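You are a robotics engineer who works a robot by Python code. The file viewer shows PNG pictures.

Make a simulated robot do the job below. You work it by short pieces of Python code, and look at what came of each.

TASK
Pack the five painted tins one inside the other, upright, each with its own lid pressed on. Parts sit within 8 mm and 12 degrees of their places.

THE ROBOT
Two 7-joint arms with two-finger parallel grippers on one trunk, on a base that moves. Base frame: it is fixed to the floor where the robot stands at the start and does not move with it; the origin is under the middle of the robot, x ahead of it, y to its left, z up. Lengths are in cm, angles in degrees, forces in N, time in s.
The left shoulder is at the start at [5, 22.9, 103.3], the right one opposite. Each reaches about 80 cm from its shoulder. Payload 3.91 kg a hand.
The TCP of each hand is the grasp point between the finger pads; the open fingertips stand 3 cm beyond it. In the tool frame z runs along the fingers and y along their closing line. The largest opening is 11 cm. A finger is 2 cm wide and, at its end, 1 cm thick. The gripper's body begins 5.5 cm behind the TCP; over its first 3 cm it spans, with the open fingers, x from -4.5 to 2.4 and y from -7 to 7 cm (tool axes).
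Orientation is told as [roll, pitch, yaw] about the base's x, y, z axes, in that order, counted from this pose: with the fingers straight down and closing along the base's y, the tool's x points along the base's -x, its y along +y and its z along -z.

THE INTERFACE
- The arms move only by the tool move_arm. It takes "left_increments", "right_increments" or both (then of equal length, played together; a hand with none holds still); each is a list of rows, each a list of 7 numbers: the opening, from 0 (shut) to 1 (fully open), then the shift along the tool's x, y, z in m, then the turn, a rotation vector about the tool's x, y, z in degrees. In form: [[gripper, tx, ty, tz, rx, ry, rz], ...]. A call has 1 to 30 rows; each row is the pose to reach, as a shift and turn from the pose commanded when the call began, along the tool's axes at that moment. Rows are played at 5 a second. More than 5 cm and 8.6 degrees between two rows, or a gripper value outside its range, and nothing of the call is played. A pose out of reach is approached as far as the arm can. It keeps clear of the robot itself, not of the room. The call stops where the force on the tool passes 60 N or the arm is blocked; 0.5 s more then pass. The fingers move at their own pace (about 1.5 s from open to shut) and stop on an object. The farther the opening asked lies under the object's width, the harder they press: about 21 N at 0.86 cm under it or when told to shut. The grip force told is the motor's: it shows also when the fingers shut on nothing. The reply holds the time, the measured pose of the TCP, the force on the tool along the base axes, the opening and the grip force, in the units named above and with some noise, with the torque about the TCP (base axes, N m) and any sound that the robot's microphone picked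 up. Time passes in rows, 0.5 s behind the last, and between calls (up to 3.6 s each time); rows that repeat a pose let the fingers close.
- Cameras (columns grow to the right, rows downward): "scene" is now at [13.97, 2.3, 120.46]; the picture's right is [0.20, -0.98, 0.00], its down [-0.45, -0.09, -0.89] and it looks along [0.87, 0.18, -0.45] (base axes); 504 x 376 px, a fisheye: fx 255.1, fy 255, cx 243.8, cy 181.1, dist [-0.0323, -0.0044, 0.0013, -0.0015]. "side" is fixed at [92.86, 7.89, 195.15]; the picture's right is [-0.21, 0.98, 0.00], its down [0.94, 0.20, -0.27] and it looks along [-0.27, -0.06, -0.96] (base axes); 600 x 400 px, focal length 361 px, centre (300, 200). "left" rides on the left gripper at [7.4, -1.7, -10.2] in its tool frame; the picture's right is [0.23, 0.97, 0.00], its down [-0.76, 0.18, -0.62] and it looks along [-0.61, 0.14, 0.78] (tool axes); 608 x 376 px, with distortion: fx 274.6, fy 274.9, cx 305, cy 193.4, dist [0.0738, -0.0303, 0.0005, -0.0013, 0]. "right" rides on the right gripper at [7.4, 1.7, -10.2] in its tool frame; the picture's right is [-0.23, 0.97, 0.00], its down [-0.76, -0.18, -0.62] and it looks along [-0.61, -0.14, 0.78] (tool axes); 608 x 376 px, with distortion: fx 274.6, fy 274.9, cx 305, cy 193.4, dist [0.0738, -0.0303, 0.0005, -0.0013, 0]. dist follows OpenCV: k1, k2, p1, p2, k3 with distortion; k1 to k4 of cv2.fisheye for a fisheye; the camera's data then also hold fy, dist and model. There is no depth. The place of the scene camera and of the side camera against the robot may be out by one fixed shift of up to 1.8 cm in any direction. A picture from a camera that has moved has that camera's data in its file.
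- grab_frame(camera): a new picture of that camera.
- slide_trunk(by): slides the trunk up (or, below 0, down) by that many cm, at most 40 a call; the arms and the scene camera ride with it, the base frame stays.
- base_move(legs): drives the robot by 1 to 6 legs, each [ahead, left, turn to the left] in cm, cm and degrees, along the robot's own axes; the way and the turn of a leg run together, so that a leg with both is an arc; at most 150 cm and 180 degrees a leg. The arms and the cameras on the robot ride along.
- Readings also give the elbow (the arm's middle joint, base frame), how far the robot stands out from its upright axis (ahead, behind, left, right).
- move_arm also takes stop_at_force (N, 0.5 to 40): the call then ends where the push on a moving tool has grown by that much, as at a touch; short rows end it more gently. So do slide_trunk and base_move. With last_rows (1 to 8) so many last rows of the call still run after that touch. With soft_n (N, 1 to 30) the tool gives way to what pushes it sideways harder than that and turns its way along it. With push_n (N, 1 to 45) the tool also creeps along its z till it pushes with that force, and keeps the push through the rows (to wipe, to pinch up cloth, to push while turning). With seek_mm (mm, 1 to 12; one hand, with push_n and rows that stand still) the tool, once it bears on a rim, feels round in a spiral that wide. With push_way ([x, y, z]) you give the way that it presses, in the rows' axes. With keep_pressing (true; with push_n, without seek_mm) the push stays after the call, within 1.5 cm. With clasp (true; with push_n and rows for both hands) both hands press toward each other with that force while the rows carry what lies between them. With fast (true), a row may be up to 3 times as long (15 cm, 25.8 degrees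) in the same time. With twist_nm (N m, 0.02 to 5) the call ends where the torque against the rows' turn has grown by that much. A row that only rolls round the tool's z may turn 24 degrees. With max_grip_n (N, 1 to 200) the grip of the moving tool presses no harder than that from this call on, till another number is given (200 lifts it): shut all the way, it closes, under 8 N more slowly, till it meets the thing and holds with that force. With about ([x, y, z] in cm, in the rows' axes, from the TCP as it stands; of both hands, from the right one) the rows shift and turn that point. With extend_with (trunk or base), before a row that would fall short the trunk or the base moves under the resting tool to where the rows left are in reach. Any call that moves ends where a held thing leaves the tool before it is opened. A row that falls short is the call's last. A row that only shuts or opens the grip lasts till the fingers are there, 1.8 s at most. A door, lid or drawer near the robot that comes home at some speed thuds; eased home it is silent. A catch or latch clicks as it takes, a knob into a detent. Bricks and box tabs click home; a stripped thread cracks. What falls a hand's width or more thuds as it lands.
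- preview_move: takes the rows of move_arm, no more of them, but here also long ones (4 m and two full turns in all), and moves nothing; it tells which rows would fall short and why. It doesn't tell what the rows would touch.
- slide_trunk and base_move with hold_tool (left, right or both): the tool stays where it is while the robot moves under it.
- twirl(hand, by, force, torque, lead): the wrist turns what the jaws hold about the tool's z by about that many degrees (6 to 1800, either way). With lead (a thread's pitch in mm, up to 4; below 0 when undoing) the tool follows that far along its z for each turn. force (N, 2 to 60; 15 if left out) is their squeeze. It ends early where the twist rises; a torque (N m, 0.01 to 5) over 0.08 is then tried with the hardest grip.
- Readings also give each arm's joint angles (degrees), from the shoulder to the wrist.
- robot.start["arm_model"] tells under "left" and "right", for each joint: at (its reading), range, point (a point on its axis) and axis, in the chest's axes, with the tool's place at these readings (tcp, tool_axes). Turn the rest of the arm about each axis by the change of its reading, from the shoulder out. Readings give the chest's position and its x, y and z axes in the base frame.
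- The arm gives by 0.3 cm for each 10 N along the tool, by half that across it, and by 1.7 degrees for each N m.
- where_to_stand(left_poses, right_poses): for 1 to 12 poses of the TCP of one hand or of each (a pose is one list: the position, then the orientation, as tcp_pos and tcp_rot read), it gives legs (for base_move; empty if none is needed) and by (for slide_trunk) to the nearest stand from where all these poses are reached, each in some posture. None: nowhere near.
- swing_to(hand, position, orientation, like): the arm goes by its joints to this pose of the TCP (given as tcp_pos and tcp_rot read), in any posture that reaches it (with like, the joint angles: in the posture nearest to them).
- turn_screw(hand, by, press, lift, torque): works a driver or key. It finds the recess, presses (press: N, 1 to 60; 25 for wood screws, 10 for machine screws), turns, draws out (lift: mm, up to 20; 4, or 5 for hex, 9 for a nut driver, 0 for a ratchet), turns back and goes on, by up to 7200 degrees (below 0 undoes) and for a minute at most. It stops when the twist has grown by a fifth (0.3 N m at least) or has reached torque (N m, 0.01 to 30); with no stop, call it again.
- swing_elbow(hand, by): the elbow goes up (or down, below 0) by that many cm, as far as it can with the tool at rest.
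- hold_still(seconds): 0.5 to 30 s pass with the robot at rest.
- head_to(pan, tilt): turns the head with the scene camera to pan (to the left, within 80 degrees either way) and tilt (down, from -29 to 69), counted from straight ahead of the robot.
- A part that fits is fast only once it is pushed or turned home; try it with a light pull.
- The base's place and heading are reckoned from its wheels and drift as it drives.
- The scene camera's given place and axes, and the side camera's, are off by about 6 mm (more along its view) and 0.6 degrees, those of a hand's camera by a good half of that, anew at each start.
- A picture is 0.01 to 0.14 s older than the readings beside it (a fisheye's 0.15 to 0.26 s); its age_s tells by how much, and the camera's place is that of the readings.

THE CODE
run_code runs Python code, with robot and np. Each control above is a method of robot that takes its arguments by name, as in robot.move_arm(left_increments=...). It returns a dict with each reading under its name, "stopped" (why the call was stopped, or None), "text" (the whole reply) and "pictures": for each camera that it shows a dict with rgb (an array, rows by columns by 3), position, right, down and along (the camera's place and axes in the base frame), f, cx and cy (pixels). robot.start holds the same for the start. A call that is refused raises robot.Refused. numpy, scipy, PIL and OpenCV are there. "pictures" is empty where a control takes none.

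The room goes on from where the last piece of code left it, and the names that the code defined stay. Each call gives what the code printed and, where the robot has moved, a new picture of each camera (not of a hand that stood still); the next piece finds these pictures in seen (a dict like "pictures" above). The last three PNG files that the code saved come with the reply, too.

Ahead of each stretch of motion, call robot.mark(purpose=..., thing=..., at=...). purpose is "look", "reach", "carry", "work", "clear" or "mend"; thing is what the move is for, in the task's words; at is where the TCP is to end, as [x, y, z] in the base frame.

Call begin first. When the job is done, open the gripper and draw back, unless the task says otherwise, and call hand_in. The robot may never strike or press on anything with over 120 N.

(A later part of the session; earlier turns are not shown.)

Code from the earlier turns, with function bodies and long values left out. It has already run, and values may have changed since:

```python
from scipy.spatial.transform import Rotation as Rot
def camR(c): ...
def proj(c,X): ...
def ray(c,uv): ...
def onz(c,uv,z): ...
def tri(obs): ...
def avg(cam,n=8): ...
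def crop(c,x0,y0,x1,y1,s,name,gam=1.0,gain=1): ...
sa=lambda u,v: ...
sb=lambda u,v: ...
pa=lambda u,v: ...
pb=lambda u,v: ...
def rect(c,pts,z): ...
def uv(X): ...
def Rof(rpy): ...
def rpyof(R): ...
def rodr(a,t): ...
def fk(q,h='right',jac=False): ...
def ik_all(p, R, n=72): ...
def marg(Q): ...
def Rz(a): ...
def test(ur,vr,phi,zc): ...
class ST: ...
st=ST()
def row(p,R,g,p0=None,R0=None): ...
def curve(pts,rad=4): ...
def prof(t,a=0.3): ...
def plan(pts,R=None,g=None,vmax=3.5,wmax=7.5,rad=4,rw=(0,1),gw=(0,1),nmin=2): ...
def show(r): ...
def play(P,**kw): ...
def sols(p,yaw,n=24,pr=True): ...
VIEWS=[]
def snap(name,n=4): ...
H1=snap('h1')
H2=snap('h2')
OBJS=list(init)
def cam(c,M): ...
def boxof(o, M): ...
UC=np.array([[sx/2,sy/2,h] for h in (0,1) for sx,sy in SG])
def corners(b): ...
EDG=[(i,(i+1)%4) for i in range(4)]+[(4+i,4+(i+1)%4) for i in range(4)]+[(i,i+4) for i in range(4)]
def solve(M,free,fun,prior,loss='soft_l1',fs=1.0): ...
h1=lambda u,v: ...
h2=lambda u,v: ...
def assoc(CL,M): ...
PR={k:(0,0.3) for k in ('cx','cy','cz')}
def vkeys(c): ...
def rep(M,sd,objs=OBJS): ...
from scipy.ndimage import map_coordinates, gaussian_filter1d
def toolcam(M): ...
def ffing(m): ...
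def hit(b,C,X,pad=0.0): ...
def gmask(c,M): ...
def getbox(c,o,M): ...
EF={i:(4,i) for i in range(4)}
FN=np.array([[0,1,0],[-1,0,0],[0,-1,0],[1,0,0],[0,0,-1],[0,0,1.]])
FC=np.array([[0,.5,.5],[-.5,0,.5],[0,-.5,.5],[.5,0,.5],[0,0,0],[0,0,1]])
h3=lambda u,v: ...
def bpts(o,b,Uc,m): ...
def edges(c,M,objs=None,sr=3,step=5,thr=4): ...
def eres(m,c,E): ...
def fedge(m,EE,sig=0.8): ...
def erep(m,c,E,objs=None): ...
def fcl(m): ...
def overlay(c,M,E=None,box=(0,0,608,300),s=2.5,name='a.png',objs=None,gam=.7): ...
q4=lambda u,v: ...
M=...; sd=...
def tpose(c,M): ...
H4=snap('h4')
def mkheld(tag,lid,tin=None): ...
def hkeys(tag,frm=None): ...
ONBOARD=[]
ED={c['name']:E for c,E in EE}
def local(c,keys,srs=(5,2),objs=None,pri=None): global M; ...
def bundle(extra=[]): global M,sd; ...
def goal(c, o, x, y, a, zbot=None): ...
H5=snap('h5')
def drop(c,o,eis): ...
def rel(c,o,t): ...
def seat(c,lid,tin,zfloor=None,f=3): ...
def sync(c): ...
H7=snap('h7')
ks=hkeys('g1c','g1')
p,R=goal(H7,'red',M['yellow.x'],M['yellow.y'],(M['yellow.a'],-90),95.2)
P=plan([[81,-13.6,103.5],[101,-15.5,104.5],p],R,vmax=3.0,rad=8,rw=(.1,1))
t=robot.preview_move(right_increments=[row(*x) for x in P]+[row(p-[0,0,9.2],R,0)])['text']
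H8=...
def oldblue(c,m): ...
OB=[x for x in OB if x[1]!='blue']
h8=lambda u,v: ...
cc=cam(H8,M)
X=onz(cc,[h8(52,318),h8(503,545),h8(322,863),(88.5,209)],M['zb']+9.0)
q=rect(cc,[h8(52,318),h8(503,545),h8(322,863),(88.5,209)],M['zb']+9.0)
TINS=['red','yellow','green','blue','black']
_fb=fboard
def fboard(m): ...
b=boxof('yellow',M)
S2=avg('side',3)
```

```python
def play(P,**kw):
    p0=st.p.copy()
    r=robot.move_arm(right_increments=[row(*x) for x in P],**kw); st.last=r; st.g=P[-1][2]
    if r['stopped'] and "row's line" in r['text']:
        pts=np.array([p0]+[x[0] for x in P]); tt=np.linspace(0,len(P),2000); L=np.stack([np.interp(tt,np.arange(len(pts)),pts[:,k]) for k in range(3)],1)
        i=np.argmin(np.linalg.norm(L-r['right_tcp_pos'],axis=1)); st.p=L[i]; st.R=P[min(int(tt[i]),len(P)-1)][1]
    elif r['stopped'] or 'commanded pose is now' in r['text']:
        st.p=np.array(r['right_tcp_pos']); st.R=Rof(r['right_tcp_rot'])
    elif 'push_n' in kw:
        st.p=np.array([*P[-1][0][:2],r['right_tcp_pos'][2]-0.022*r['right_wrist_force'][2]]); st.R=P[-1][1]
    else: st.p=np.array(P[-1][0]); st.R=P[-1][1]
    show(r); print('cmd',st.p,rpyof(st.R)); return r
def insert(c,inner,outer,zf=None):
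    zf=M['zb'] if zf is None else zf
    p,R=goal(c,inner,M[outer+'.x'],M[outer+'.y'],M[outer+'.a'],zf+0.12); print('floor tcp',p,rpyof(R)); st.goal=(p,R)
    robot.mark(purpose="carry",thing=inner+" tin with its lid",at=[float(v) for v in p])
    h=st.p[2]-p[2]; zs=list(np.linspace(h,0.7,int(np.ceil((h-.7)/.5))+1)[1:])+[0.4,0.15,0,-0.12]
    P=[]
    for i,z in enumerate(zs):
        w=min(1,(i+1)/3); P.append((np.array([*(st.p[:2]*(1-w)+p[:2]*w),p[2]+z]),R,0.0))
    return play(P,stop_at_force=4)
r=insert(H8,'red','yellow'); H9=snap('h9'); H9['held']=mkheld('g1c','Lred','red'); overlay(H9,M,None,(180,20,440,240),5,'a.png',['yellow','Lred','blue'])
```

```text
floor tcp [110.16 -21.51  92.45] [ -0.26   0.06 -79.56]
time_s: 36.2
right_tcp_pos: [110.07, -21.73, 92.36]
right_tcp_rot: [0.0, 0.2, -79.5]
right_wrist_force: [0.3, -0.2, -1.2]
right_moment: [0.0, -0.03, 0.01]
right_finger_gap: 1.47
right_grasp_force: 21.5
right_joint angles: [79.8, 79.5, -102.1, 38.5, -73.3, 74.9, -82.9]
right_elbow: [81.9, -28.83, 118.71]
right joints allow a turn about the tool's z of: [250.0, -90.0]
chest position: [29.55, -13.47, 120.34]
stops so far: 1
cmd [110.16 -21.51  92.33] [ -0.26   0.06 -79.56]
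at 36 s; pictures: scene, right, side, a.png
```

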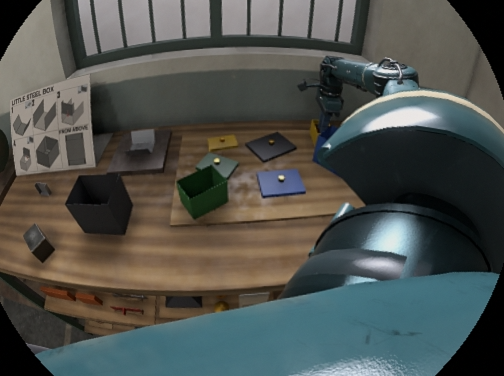

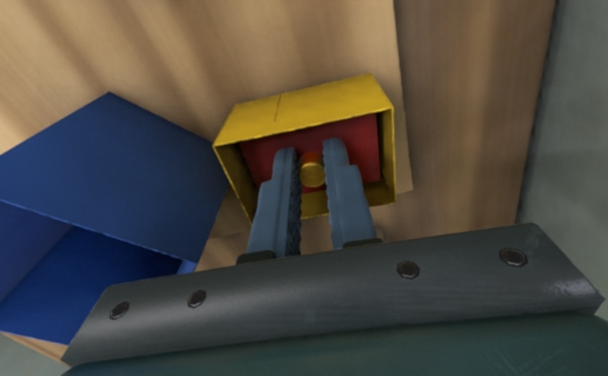

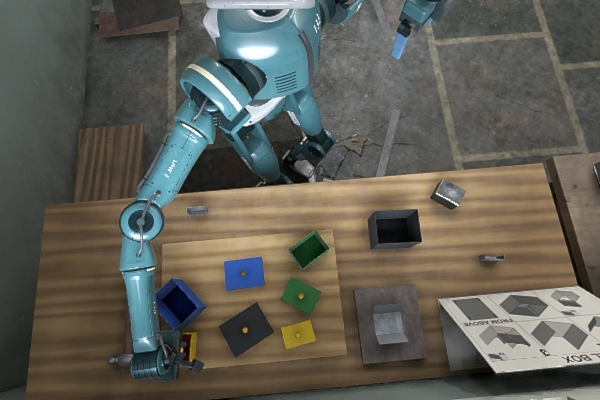

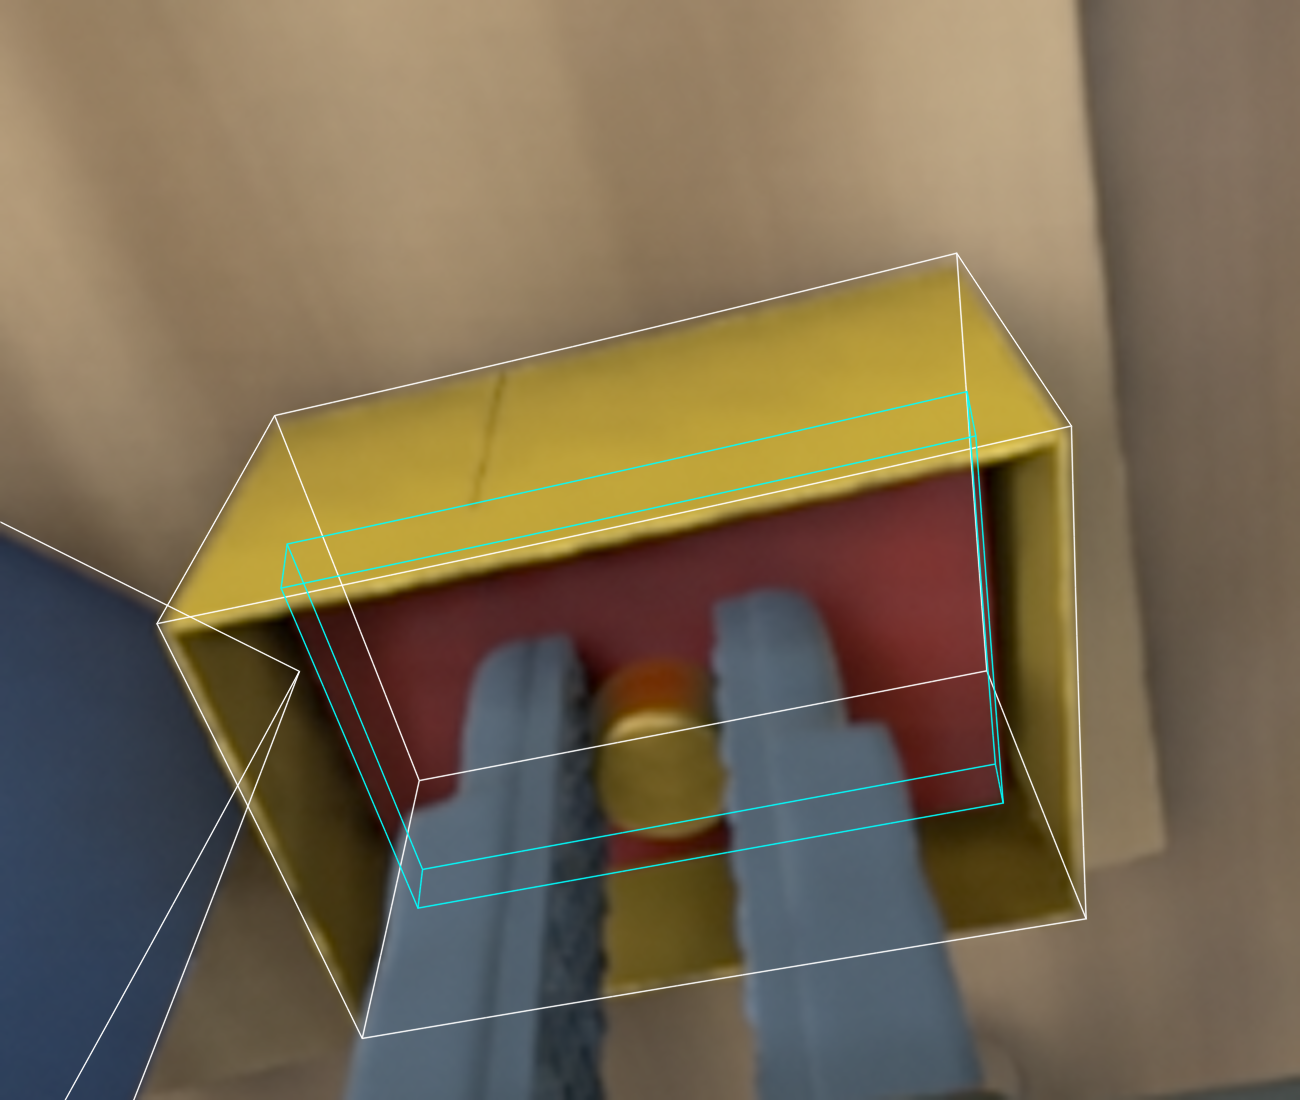

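```python
M['t_wall']=0.12; PR['t_wall']=(0.12,.04)
def bpts(o,b,Uc,m):
    loc=Uc*b[2]
    if o[0]=='L': loc[:,:2]+=Uc[:,:2]*2*m['fl']*(1-Uc[:,2:3])
    else:
        k=Uc[:,2]>1.5
        if k.any(): loc[k,2]=b[2][2]; loc[k,:2]-=Uc[k,:2]*2*m['t_wall']
    return b[0]+loc@b[1].T
UC2=np.vstack([UC,UC[4:]+[0,0,1]]); EDG2=EDG+[(8+i,8+(i+1)%4) for i in range(4)]
def edges(c,M,objs=None,sr=3,step=5,thr=4):
    cc=cam(c,M); C=cc['position']; mask=gmask(c,M); present=c.get('objs',OBJS); B={o:getbox(c,o,M) for o in present}; out=[]
    img=c['rgb']; chs=[np.ascontiguousarray(img[:,:,ch]) for ch in range(3)]
    for o in (objs or present):
        if o not in B: continue
        b=B[o]; dist=np.einsum('ij,ij->i',FN@b[1].T,C-(b[0]+(FC*b[2])@b[1].T)); vis=dist>0; ang=dist/dist[5]
        for ei,(i,j) in enumerate(EDG2):
            if (o,ei) in c.get('skip',[]): continue
            if o[0]=='L':
                if ei>=8: continue
                a=ang[ei%4]+M['fl']/M['hl']
                if not((a>0.2) or (ei>=4 and a<-0.0) or (ei<4 and a>0.0)): continue
            elif ei>=12:
                if not vis[ei-12] or ('L'+o in c.get('held',{}) and o in c.get('held',{})): continue
            elif vis[EF[ei][0]]==vis[EF[ei][1]]: continue
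            t=np.linspace(0,1,201); Uc=UC2[i]+np.outer(t,UC2[j]-UC2[i]); X=bpts(o,b,Uc,M)
            q=(X-C)@camR(cc).T; ok=(q[:,2]>0)&(np.hypot(q[:,0],q[:,1])<1.3*q[:,2])
            if ok.sum()<5: continue
            Uc,X=Uc[ok],X[ok]; p=proj(cc,X); s=np.r_[0,np.cumsum(np.linalg.norm(np.diff(p,axis=0),axis=1))]
            if s[-1]<9: continue
            idx=np.searchsorted(s,np.arange(3.5,s[-1]-3.5,step)); T=np.gradient(p,axis=0)[idx]; T/=np.linalg.norm(T,axis=1)[:,None]; N=np.c_[-T[:,1],T[:,0]]
            Uc,X,p=Uc[idx],X[idx],p[idx]
            pin=proj(cc,X+0.02*(b[0]+b[1][:,2]*b[2][2]/2-X) if ei<12 else X-0.05*b[1][:,2]); N*=np.sign(np.einsum('ij,ij->i',N,p-pin))[:,None]
            ok=(p[:,0]>5)&(p[:,0]<602)&(p[:,1]>4)&(p[:,1]<370)
            ok&=mask[np.clip(p[:,1].astype(int),0,375),np.clip(p[:,0].astype(int),0,607)]==0
            for o2,b2 in B.items():
                if o2!=o: h,tn=hit(b2,C,X,0.25); ok&=~(h&(tn<1)&~((o=='L'+o2)&(tn>0.9)))
            for k in np.where(ok)[0]:
                ss=np.arange(-sr-2,sr+2.01,.25); pp=p[k]+ss[:,None,None]*N[k]+np.arange(-2,3)[None,:,None]*T[k]
                pr=np.stack([map_coordinates(ch,[pp[...,1],pp[...,0]],order=1,mode='nearest').mean(1) for ch in chs],1)
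                gr=np.linalg.norm(gaussian_filter1d(pr,2,axis=0,order=1),axis=1)*4; m=8+np.argmax(gr[8:-8])
                if gr[m]<thr or gr[m]<gr[m-1] or gr[m]<gr[m+1]: continue
                d=ss[m]+.25*.5*(gr[m-1]-gr[m+1])/(gr[m-1]-2*gr[m]+gr[m+1]-1e-9)
                out.append((o,ei,Uc[k],p[k]+d*N[k],N[k]))
    E={}
    for o in set(x[0] for x in out):
        L=[x for x in out if x[0]==o]; E[o]=tuple(np.array([x[i] for x in L]) for i in range(1,5))
    return E
for c in (H5,H7,H8): c['skip']=[('Lred',0)]
H4['skip']=[('red',6)]
H9['objs']=[o for o in OBJS if 'red' not in o]
local(H9,vkeys(H9)+['yellow.'+k for k in 'xyaH'],srs=(4,2))
for it in range(2):
    for c in VIEWS:
        if c['name'] in ED: ED[c['name']]=edges(c,M,sr=2)
    bundle()
rep(M,sd); erep(M,H9,ED['h9']); rel(H9,'red','yellow'); print(np.array([M[k] for k in vkeys(H9)]))
overlay(H9,M,ED['h9'],(180,20,440,240),5,'a.png',['yellow','blue'])
for c in VIEWS: c.setdefault('objs',list(OBJS))
OBJS=[o for o in OBJS if 'red' not in o]
pL=np.array([M['Lyellow.x'],M['Lyellow.y'],93.5]); RL=Rof([0,0,M['Lyellow.a']-270])
print(robot.preview_move(right_increments=[row(st.p+[0,0,8],st.R,.25),row(pL+[0,0,5],RL,.25),row(pL-[0,0,3.6],RL,.25)])['text'])
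```

```text
{'zb': (85.93, 0.06), 'zt': (84.47, 0.48), 'hl': (0.92, 0.02), 'kr': (0.8, 0.0), 'kh': (1.1, 0.0), 'cx': (-0.27, 0.02), 'cy': (-0.29, 0.03), 'cz': (-0.17, 0.06), 'ca': (-0.27, 0.06), 'cb': (0.32, 0.06), 'cc': (-0.05, 0.07), 'fw': (0.95, 0.01), 'fz': (3.0, 0.05), 'fg': (0.08, 0.02), 'eb': (0.13, 0.06), 'fl': (0.09, 0.01), 'g1_x': (-0.16, 0.03), 'g1_y': (0.0, 0.01), 'g1_z': (3.12, 0.06), 'g1_a': (0.02, 0.17), 'g1_rx': (-0.15, 0.2), 'g1_ry': (-0.2, 0.19), 'g1c_x': (-0.14, 0.03), 'g1c_y': (-0.0, 0.01), 'g1c_z': (3.08, 0.07), 'g1c_a': (-0.28, 0.16), 'g1c_rx': (-0.1, 0.15), 'g1c_ry': (-0.24, 0.13), 'blue0_x': (95.71, 0.04), 'blue0_y': (-24.53, 0.03), 'blue0_a': (54.86, 0.35), 'd_lid': (0.3, 0.01), 't_wall': (0.09, 0.01)}
Lred [ 84.03 -22.13 102.74   7.22   4.48] [0.03 0.02 0.18 0.02 0.02]
Lblue [ 87.04 -10.2  107.81  11.12   8.34] [0.04 0.02 0.11 0.02 0.02]
Lblack [102.14  -6.22 132.47  12.36   9.54] [0.06 0.05 0.45 0.06 0.06]
Lgreen [90.37  7.48 74.74  9.8   7.02] [0.06 0.04 0.19 0.03 0.03]
Lyellow [100.82   8.56 115.78   8.52   5.71] [0.07 0.06 0.64 0.03 0.04]
red [ 79.95 -13.92 105.02   6.92   4.19   3.13] [0.03 0.02 0.12 0.02 0.02 0.02]
yellow [109.9  -21.75  10.13   8.22   5.41   5.12] [0.03 0.04 0.14 0.03 0.04 0.03]
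green [ 77.48   7.41 136.7    9.5    6.72   6.91] [0.05 0.04 0.19 0.03 0.03 0.11]
blue [ 98.58 -25.52  55.44  10.82   8.04   9.12] [0.03 0.03 0.14 0.02 0.02 0.02]
black [ 67.34  30.85 103.33  12.06   9.24  11.25] [0.13 0.19 0.48 0.06 0.06 0.21]
h9 blue {3: (21, -0.04), 5: (11, -0.1), 8: (24, -0.02), 11: (15, -0.17), 15: (40, -0.03)}
h9 yellow {0: (27, -0.01), 5: (14, -0.23), 6: (4, 0.19), 7: (16, 0.26), 8: (7, -1.16), 9: (8, 0.75), 12: (35, 0.02)}
red vs yellow long,short [ 0.11 -0.13] bottom over rim -4.96 over floor 0.16 tilt [ 0.03 -0.13] yaw 0.13
[ 0.01  0.05 -0.04  0.01 -0.04 -0.01]
every row is in reach
at 36 s; pictures: scene, side, a.png
```

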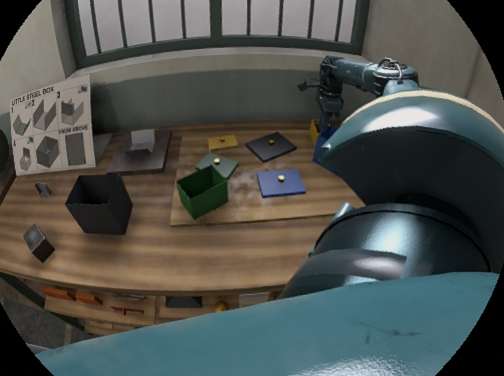

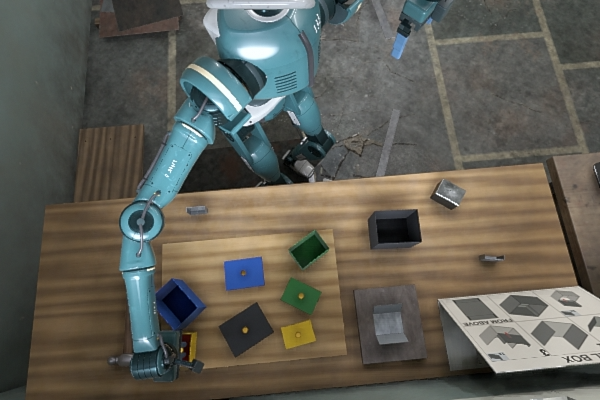

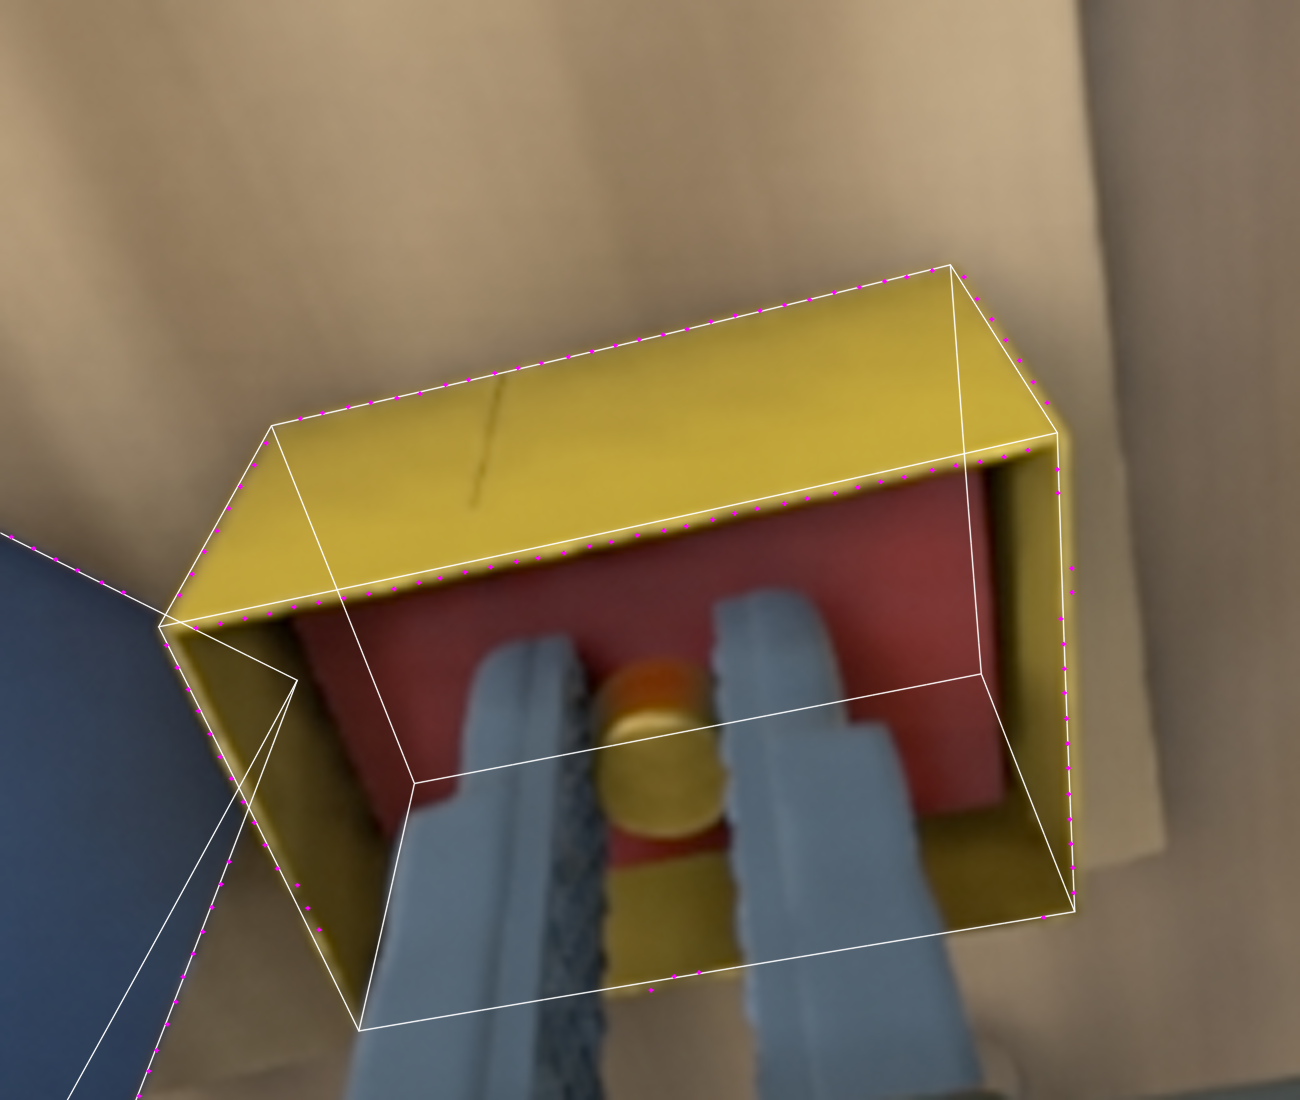

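```python
def edges(c,M,objs=None,sr=3,step=5,thr=4):
    cc=cam(c,M); C=cc['position']; mask=gmask(c,M); present=c.get('objs',OBJS); B={o:getbox(c,o,M) for o in present}; out=[]
    img=c['rgb']; chs=[np.ascontiguousarray(img[:,:,ch]) for ch in range(3)]
    for o in (objs or present):
        if o not in B: continue
        b=B[o]; dist=np.einsum('ij,ij->i',FN@b[1].T,C-(b[0]+(FC*b[2])@b[1].T)); vis=dist>0; ang=dist/dist[5]
        for ei,(i,j) in enumerate(EDG2):
            if (o,ei) in c.get('skip',[]): continue
            if o[0]=='L':
                if ei>=8: continue
                a=ang[ei%4]+M['fl']/M['hl']
                if not((a>0.2) or (ei>=4 and a<-0.0) or (ei<4 and a>0.0)): continue
            elif ei>=12:
                if not vis[ei-12] or ('L'+o in c.get('held',{}) and o in c.get('held',{})): continue
            elif vis[EF[ei][0]]==vis[EF[ei][1]]: continue
            t=np.linspace(0,1,201); Uc=UC2[i]+np.outer(t,UC2[j]-UC2[i]); X=bpts(o,b,Uc,M)
            q=(X-C)@camR(cc).T; ok=(q[:,2]>0)&(np.hypot(q[:,0],q[:,1])<1.3*q[:,2])
            if ok.sum()<5: continue
            Uc,X=Uc[ok],X[ok]; p=proj(cc,X); s=np.r_[0,np.cumsum(np.linalg.norm(np.diff(p,axis=0),axis=1))]
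            if s[-1]<9: continue
            idx=np.searchsorted(s,np.arange(3.5,s[-1]-3.5,step)); T=np.gradient(p,axis=0)[idx]; T/=np.linalg.norm(T,axis=1)[:,None]; N=np.c_[-T[:,1],T[:,0]]
            Uc,X,p=Uc[idx],X[idx],p[idx]
            pin=proj(cc,X+0.02*(b[0]+b[1][:,2]*b[2][2]/2-X) if ei<12 else X-0.05*b[1][:,2]); N*=np.sign(np.einsum('ij,ij->i',N,p-pin))[:,None]
            ok=(p[:,0]>5)&(p[:,0]<602)&(p[:,1]>4)&(p[:,1]<370)
            ok&=mask[np.clip(p[:,1].astype(int),0,375),np.clip(p[:,0].astype(int),0,607)]==0
            for o2,b2 in B.items():
                if o2!=o: h,tn=hit(b2,C,X,0.25); ok&=~(h&(tn<1)&~((o=='L'+o2)&(tn>0.9)))
            for k in np.where(ok)[0]:
                ss=np.arange(-sr-2,sr+2.01,.25); pp=p[k]+ss[:,None,None]*N[k]+np.arange(-2,3)[None,:,None]*T[k]
                pr=np.stack([map_coordinates(ch,[pp[...,1],pp[...,0]],order=1,mode='nearest').mean(1) for ch in chs],1); th=thr
                if o[0]!='L' and o!='black' and 4<=ei<8:
                    col=pr[:6].mean(0); col/=np.linalg.norm(col); pr=pr-0.85*np.outer(pr@col,col); th=3
                gr=np.linalg.norm(gaussian_filter1d(pr,2,axis=0,order=1),axis=1)*4; m=8+np.argmax(gr[8:-8])
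                if gr[m]<th or gr[m]<gr[m-1] or gr[m]<gr[m+1]: continue
                d=ss[m]+.25*.5*(gr[m-1]-gr[m+1])/(gr[m-1]-2*gr[m]+gr[m+1]-1e-9)
                out.append((o,ei,Uc[k],p[k]+d*N[k],N[k]))
    E={}
    for o in set(x[0] for x in out):
        L=[x for x in out if x[0]==o]; E[o]=tuple(np.array([x[i] for x in L]) for i in range(1,5))
    return E
_snap=snap
def snap(n,k=4):
    c=_snap(n,k); c['objs']=list(OBJS); return c
def release(thing,dz=0.12):
    p=st.p-[0,0,dz]; robot.mark(purpose="clear",thing=thing,at=[float(v) for v in p])
    return play([(p,st.R,0.0),(p,st.R,0.27)] if dz else [(p,st.R,0.27)])
r=release("red tin with its lid")
if r['right_finger_gap']>2.5:
    robot.mark(purpose="reach",thing="yellow lid",at=[float(v) for v in pL])
    r=play(plan([st.p+[0,0,8],pL+[0.5,-2,5],pL],RL,0.3,rad=4.5,rw=(.2,.95)))
    H10=snap('h10'); overlay(H10,M,None,(0,0,608,300),2.5,'a.png')
```

```text
time_s: 36.9
right_tcp_pos: [110.13, -21.6, 92.26]
right_tcp_rot: [0.0, 0.2, -79.5]
right_wrist_force: [-1.0, 0.0, -0.1]
right_moment: [-0.01, 0.01, 0.04]
right_finger_gap: 2.97
right_grasp_force: 0.1
right_joint angles: [79.6, 79.4, -102.1, 38.4, -73.1, 74.8, -82.9]
right_elbow: [81.9, -28.83, 118.71]
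right joints allow a turn about the tool's z of: [250.0, -90.0]
chest position: [29.53, -13.48, 120.34]
stops so far: 1
cmd [110.16 -21.51  92.21] [ -0.26   0.06 -79.56]
time_s: 41.2
right_tcp_pos: [100.83, 8.45, 93.5]
right_tcp_rot: [0.1, 0.0, -154.3]
right_wrist_force: [0.2, 0.7, 0.1]
right_moment: [-0.01, -0.01, 0.02]
right_finger_gap: 3.26
right_grasp_force: 0.0
right_joint angles: [87.9, 52.7, -105.4, 47.9, -79.5, 76.7, 29.0]
right_elbow: [82.2, -14.23, 119.35]
right joints allow a turn about the tool's z of: [140.0, -200.0]
chest position: [29.53, -13.48, 120.34]
stops so far: 1
cmd [100.82   8.56  93.5 ] [   0.      0.   -154.22]
at 41 s; pictures: scene, right, side, a.png
```

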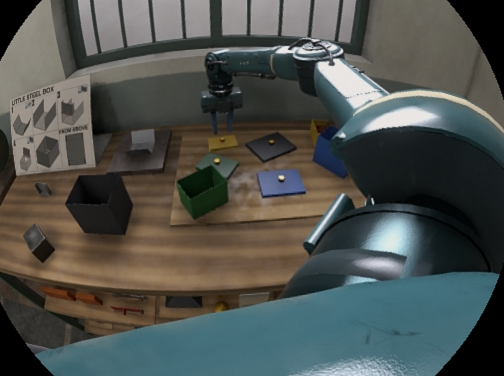

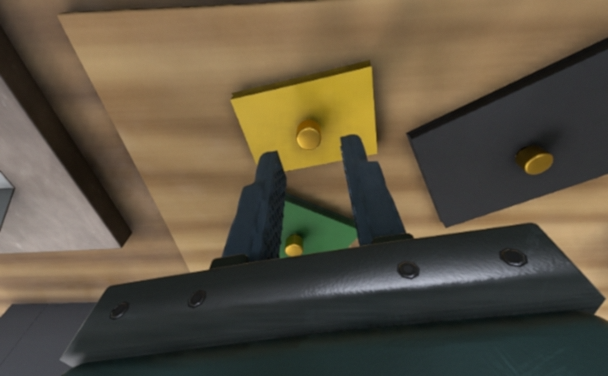

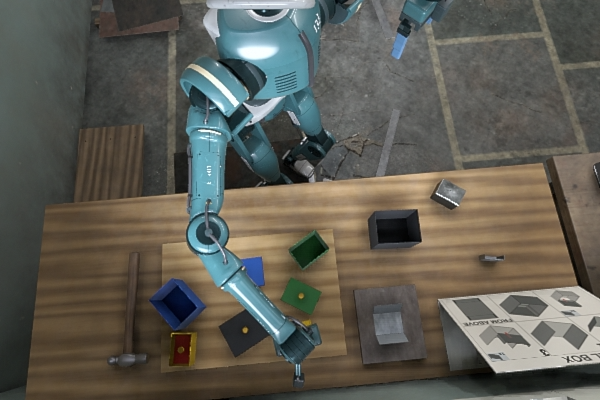

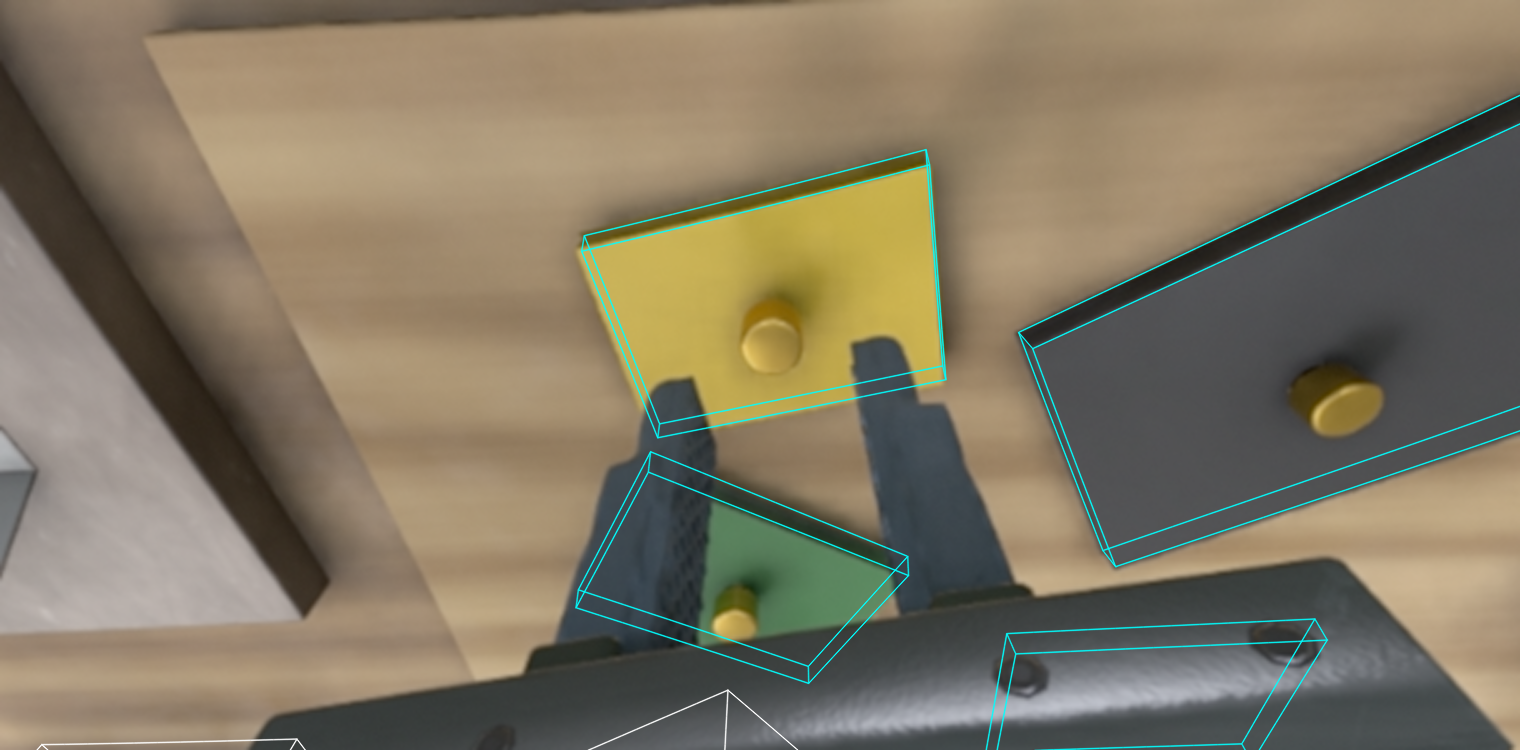

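```python
def reedge(sr=2):
    for c in VIEWS:
        if c['name'] in ED: ED[c['name']]=edges(c,M,sr=sr)
local(H10,vkeys(H10)+[o+'.'+k for o in ('Lyellow','Lblack') for k in 'xya'],srs=(4,2))
reedge(3); bundle(); reedge(); bundle(); rep(M,sd,OBJS); erep(M,H10,ED['h10']); erep(M,H9,ED['h9']); erep(M,H8,ED['h8'],['yellow'])
overlay(H9,M,ED['h9'],(180,20,440,240),4,'b.png',['yellow','blue'])
def grasp(c,lid,thing):
    p,R=tpose(c,M); yaw=rpyof(R)[2]; yaw+=((M[lid+'.a']-90-yaw+90)%180-90)
    tgt=np.array([M[lid+'.x'],M[lid+'.y'],M['zb']+M['hl']+3.12])+(c['cmd'][0]-p); Rt=Rof([0,0,yaw])@R.T@c['cmd'][1]; print('grasp',tgt,rpyof(Rt))
    robot.mark(purpose="reach",thing=thing,at=[float(v) for v in tgt])
    r=play(plan([tgt+[0,0,1.7],tgt],Rt,0.3,vmax=1.0,rad=1),stop_at_force=5)
    if not r['stopped']: r=play([(st.p,st.R,0.0)])
    return r
r=grasp(H10,'Lyellow','yellow lid')
H11=snap('h11'); H11['held']=mkheld('g2','Lyellow'); ks=hkeys('g2'); ONBOARD.append((H11,'Lyellow'))
local(H11,ks+vkeys(H11)); erep(M,H11,ED['h11']); print(np.array([M[k] for k in ks])); overlay(H11,M,ED['h11'],(180,30,608,260),3.5,'a.png')
```

```text
{'zb': (85.95, 0.06), 'zt': (84.48, 0.09), 'hl': (0.92, 0.02), 'kr': (0.8, 0.0), 'kh': (1.1, 0.0), 'cx': (-0.28, 0.02), 'cy': (-0.28, 0.03), 'cz': (-0.19, 0.05), 'ca': (-0.3, 0.05), 'cb': (0.28, 0.05), 'cc': (-0.03, 0.05), 'fw': (0.95, 0.01), 'fz': (3.0, 0.05), 'fg': (0.08, 0.01), 'eb': (0.08, 0.06), 'fl': (0.09, 0.01), 'g1_x': (-0.13, 0.02), 'g1_y': (-0.0, 0.01), 'g1_z': (3.12, 0.06), 'g1_a': (0.06, 0.16), 'g1_rx': (-0.17, 0.2), 'g1_ry': (-0.29, 0.19), 'g1c_x': (-0.1, 0.03), 'g1c_y': (-0.01, 0.01), 'g1c_z': (3.08, 0.06), 'g1c_a': (-0.25, 0.15), 'g1c_rx': (-0.11, 0.15), 'g1c_ry': (-0.14, 0.13), 'blue0_x': (95.71, 0.04), 'blue0_y': (-24.52, 0.03), 'blue0_a':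 (54.88, 0.34), 'd_lid': (0.31, 0.01), 't_wall': (0.1, 0.01)}
Lblue [ 87.04 -10.19 107.85  11.13   8.35] [0.02 0.02 0.1  0.02 0.02]
Lblack [102.14  -6.15 132.45  12.39   9.65] [0.03 0.03 0.14 0.05 0.03]
Lgreen [90.35  7.5  74.78  9.82  7.03] [0.03 0.03 0.18 0.03 0.03]
Lyellow [100.84   8.61 115.22   8.51   5.78] [0.03 0.03 0.16 0.02 0.02]
yellow [109.93 -21.76  10.1    8.2    5.47   5.05] [0.03 0.03 0.13 0.02 0.02 0.03]
green [ 77.46   7.42 136.72   9.51   6.72   6.93] [0.04 0.03 0.19 0.03 0.03 0.11]
blue [ 98.58 -25.5   55.44  10.82   8.04   9.12] [0.02 0.02 0.13 0.02 0.02 0.02]
black [ 67.32  30.87 103.28  12.08   9.34  11.23] [0.06 0.07 0.46 0.05 0.03 0.14]
h10 Lyellow {2: (27, -0.14), 4: (9, 0.02), 5: (15, -0.21), 6: (28, 0.1), 7: (11, -0.88)}
h10 Lgreen {2: (10, -0.11), 6: (12, 0.17)}
h10 black {2: (14, -0.0), 11: (2, 1.44)}
h10 Lblack {2: (43, -0.0), 3: (18, -0.02), 4: (32, -0.08), 6: (42, -0.02), 7: (1, -0.99)}
h9 blue {3: (21, 0.03), 5: (11, -0.2), 8: (24, -0.0), 11: (15, -0.08), 15: (39, 0.0)}
h9 yellow {0: (27, -0.12), 5: (13, 0.19), 6: (5, 0.23), 7: (18, 0.24), 8: (7, -0.77), 9: (8, -0.11), 12: (34, -0.18)}
h8 yellow {0: (19, 0.05), 5: (5, 0.47), 7: (5, 0.92), 8: (2, -0.14), 9: (3, -0.1), 12: (22, 0.12)}
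grasp [100.83   8.68  89.83] [  -0.12   -0.04 -154.81]
time_s: 43.2
right_tcp_pos: [100.85, 8.52, 89.9]
right_tcp_rot: [0.1, 0.0, -154.8]
right_wrist_force: [-0.4, -0.4, 0.3]
right_moment: [0.0, 0.03, -0.01]
right_finger_gap: 3.26
right_grasp_force: 0.0
right_joint angles: [83.1, 50.5, -104.8, 44.0, -78.4, 72.9, 27.8]
right_elbow: [82.05, -13.32, 117.44]
right joints allow a turn about the tool's z of: [140.0, -200.0]
chest position: [29.53, -13.48, 120.35]
stops so far: 1
cmd [100.83   8.68  89.83] [  -0.12   -0.04 -154.81]
time_s: 43.9
right_tcp_pos: [100.83, 8.57, 89.9]
right_tcp_rot: [0.0, 0.0, -154.8]
right_wrist_force: [1.1, 1.5, 1.5]
right_mean force: [-0.07, 0.29, 1.7]
right_moment: [-0.01, 0.01, -0.02]
right_finger_gap: 1.45
right_grasp_force: 20.9
right_joint angles: [83.0, 50.4, -104.8, 44.0, -78.4, 72.9, 27.8]
right_elbow: [82.05, -13.32, 117.44]
right joints allow a turn about the tool's z of: [140.0, -200.0]
chest position: [29.51, -13.47, 120.35]
stops so far: 1
cmd [100.83   8.68  89.83] [  -0.12   -0.04 -154.81]
h11 Lyellow {0: (33, -0.14), 4: (34, 0.15), 5: (14, -0.24), 6: (5, 0.31), 7: (19, -0.18)}
h11 Lgreen {2: (2, -0.6), 6: (1, -0.27)}
h11 black {2: (12, -0.01)}
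h11 Lblack {2: (38, 0.02), 3: (14, -0.17), 4: (8, 0.1), 6: (36, -0.09), 7: (4, -0.09)}
[ 0.02  0.    3.06 -0.07  0.13  0.09]
at 44 s; pictures: scene, right, side, b.png, a.png
```

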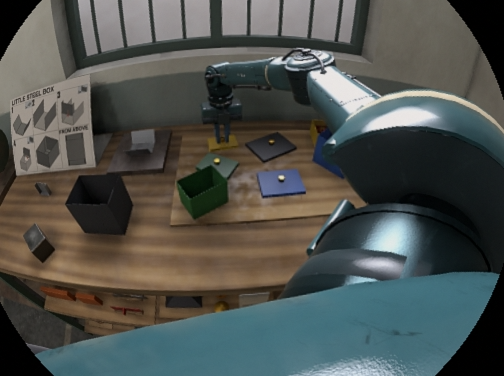

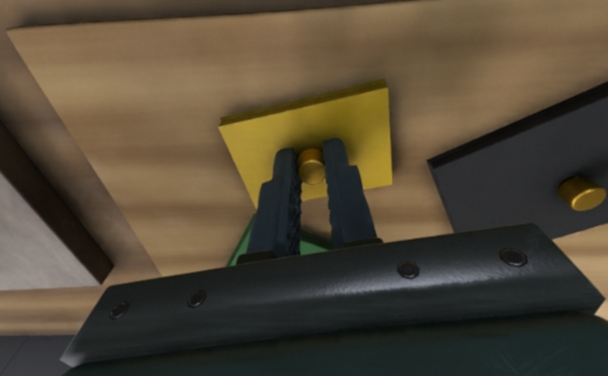

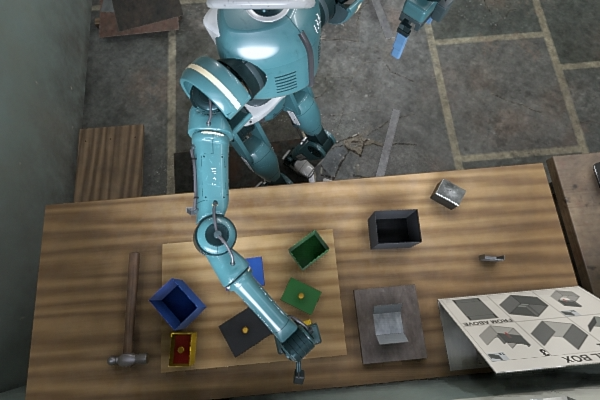

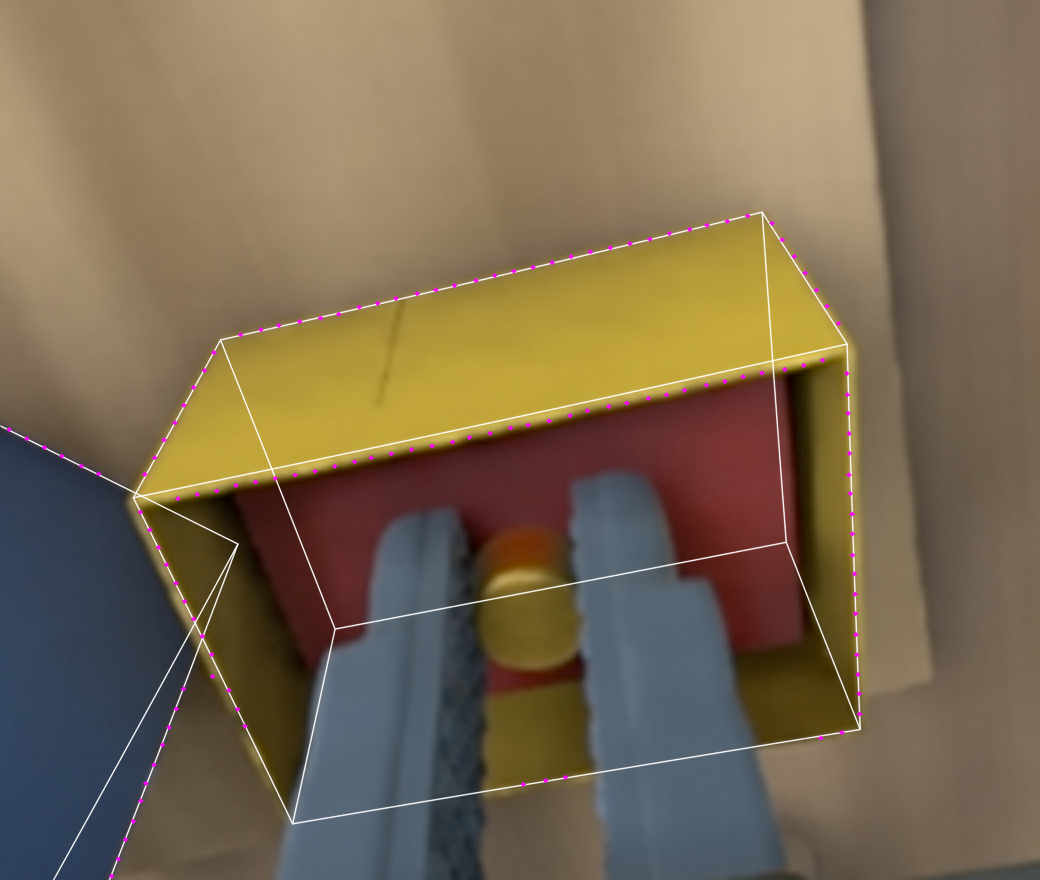

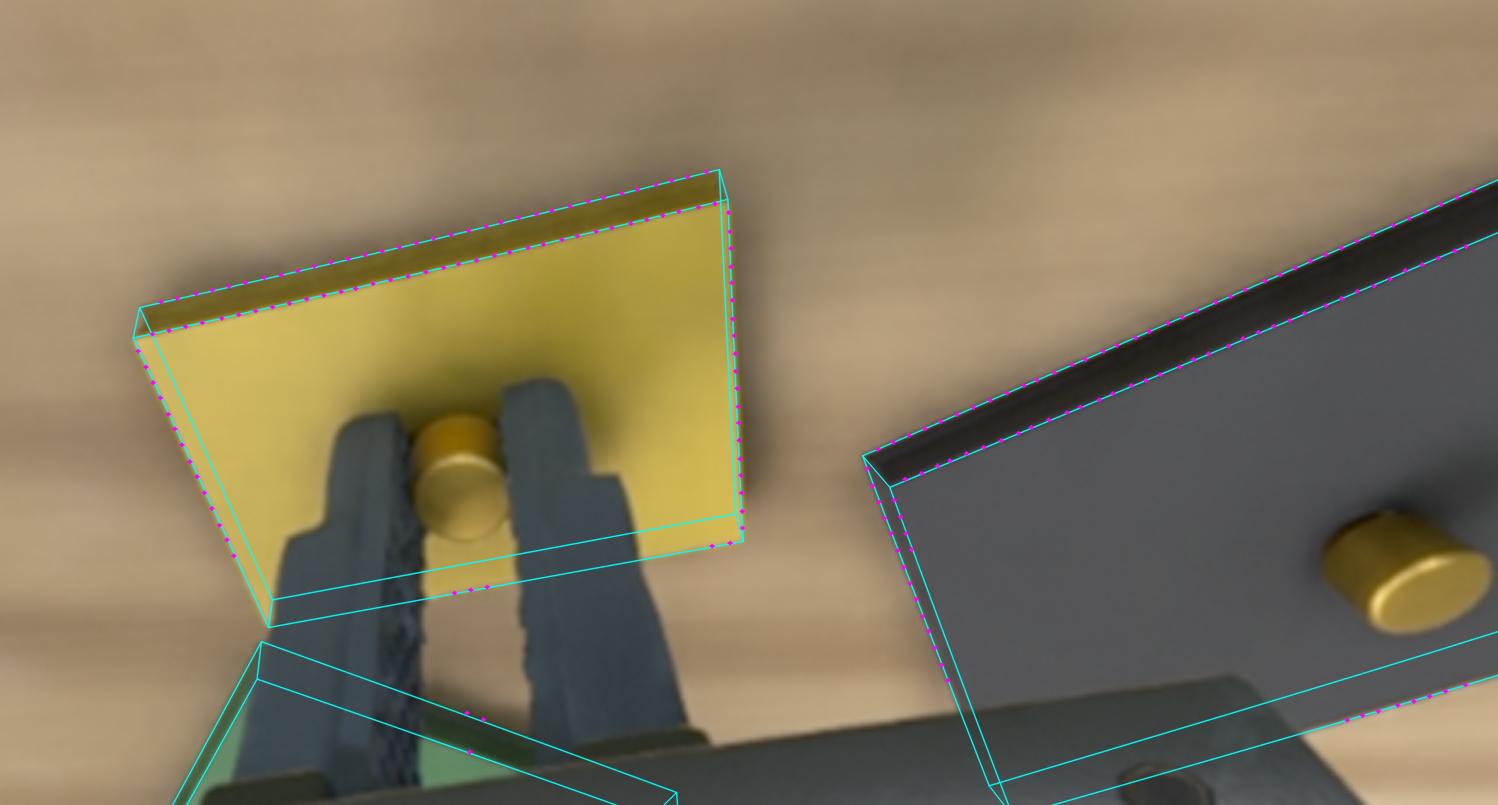

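```python
PR['yellow.H']=(5.13,.02); PR['green.H']=(7.12,.04); PR['black.H']=(11.12,.05); H9['skip']=[('yellow',5),('yellow',7),('yellow',6)]; H8['skip']+=[('yellow',5),('yellow',7)]
reedge(); bundle(); rep(M,sd,['Lyellow','yellow'])
p,R=goal(H11,'Lyellow',M['yellow.x'],M['yellow.y'],(M['yellow.a'],75),M['zb']+M['yellow.H']+1.6); print(p,rpyof(R))
robot.mark(purpose="carry",thing="yellow lid",at=[float(v) for v in p])
r=play(plan([st.p+[0,0,7],p+[-0.3,3,2.2],p],R,vmax=3.2,rad=5,rw=(.08,.8)))
H12=snap('h12'); H12['held']=mkheld('g2','Lyellow'); H12['skip']=[('Lyellow',0)]
local(H12,vkeys(H12)); bundle(); erep(M,H12,ED['h12']); rel(H12,'Lyellow','yellow'); print(np.array([M[k] for k in vkeys(H12)]))
overlay(H12,M,ED['h12'],(180,20,440,240),5,'a.png'); crop(H12,180,20,440,240,5,'b.png',.7)
```

```text
{'zb': (85.95, 0.05), 'zt': (84.53, 0.07), 'hl': (0.92, 0.01), 'kr': (0.8, 0.0), 'kh': (1.1, 0.0), 'cx': (-0.28, 0.02), 'cy': (-0.28, 0.03), 'cz': (-0.21, 0.05), 'ca': (-0.3, 0.05), 'cb': (0.25, 0.05), 'cc': (0.0, 0.05), 'fw': (0.95, 0.01), 'fz': (3.01, 0.04), 'fg': (0.09, 0.01), 'eb': (0.08, 0.06), 'fl': (0.1, 0.01), 'g1_x': (-0.12, 0.02), 'g1_y': (0.0, 0.01), 'g1_z': (3.11, 0.05), 'g1_a': (0.1, 0.16), 'g1_rx': (-0.16, 0.2), 'g1_ry': (-0.29, 0.19), 'g1c_x': (-0.09, 0.02), 'g1c_y': (-0.0, 0.01), 'g1c_z': (3.07, 0.06), 'g1c_a': (-0.2, 0.15), 'g1c_rx': (-0.11, 0.15), 'g1c_ry': (-0.16, 0.12), 'blue0_x': (95.71, 0.04), 'blue0_y': (-24.51, 0.03), 'blue0_a': (54.92, 0.34), 'd_lid': (0.32, 0.01), 't_wall': (0.1, 0.01), 'g2_x': (0.01, 0.02), 'g2_y': (-0.0, 0.01), 'g2_z': (3.1, 0.05), 'g2_a': (-0.02, 0.14), 'g2_rx': (0.06, 0.2), 'g2_ry': (0.01, 0.19)}
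Lyellow [100.82   8.66 115.26   8.58   5.79] [0.03 0.03 0.16 0.02 0.02]
yellow [109.94 -21.74  10.19   8.26   5.47   5.12] [0.03 0.03 0.14 0.02 0.03 0.02]
[109.99 -21.72  96.55] [ -0.13  -0.18 -79.91]
time_s: 48.2
right_tcp_pos: [109.94, -21.82, 96.68]
right_tcp_rot: [0.1, -0.2, -80.2]
right_wrist_force: [0.3, -0.6, -0.9]
right_moment: [0.04, 0.03, 0.02]
right_finger_gap: 1.45
right_grasp_force: 20.6
right_joint angles: [88.3, 82.8, -100.7, 43.2, -81.3, 81.2, -79.4]
right_elbow: [81.13, -30.26, 120.08]
right joints allow a turn about the tool's z of: [250.0, -90.0]
chest position: [29.54, -13.48, 120.34]
stops so far: 1
cmd [109.99 -21.72  96.55] [ -0.13  -0.18 -79.91]
h12 Lyellow {4: (34, -0.53), 5: (14, -0.13), 6: (5, 0.01), 7: (19, 0.0)}
h12 blue {3: (17, -0.0), 4: (26, -0.08), 5: (13, -0.05), 6: (14, -0.23), 8: (21, 0.01), 11: (4, 0.01), 15: (36, 0.06)}
h12 yellow {0: (23, 0.04), 8: (4, 0.05), 9: (5, 0.27), 12: (28, 0.15)}
h12 Lblue {1: (1, -0.24)}
Lyellow vs yellow long,short [-0.13 -0.13] bottom over rim 1.59 over floor 6.71 tilt [-0.24 -0.1 ] yaw -0.37
[-0.06 -0.06  0.    0.02 -0.02 -0.02]
at 48 s; pictures: scene, right, side, a.png, b.png
```

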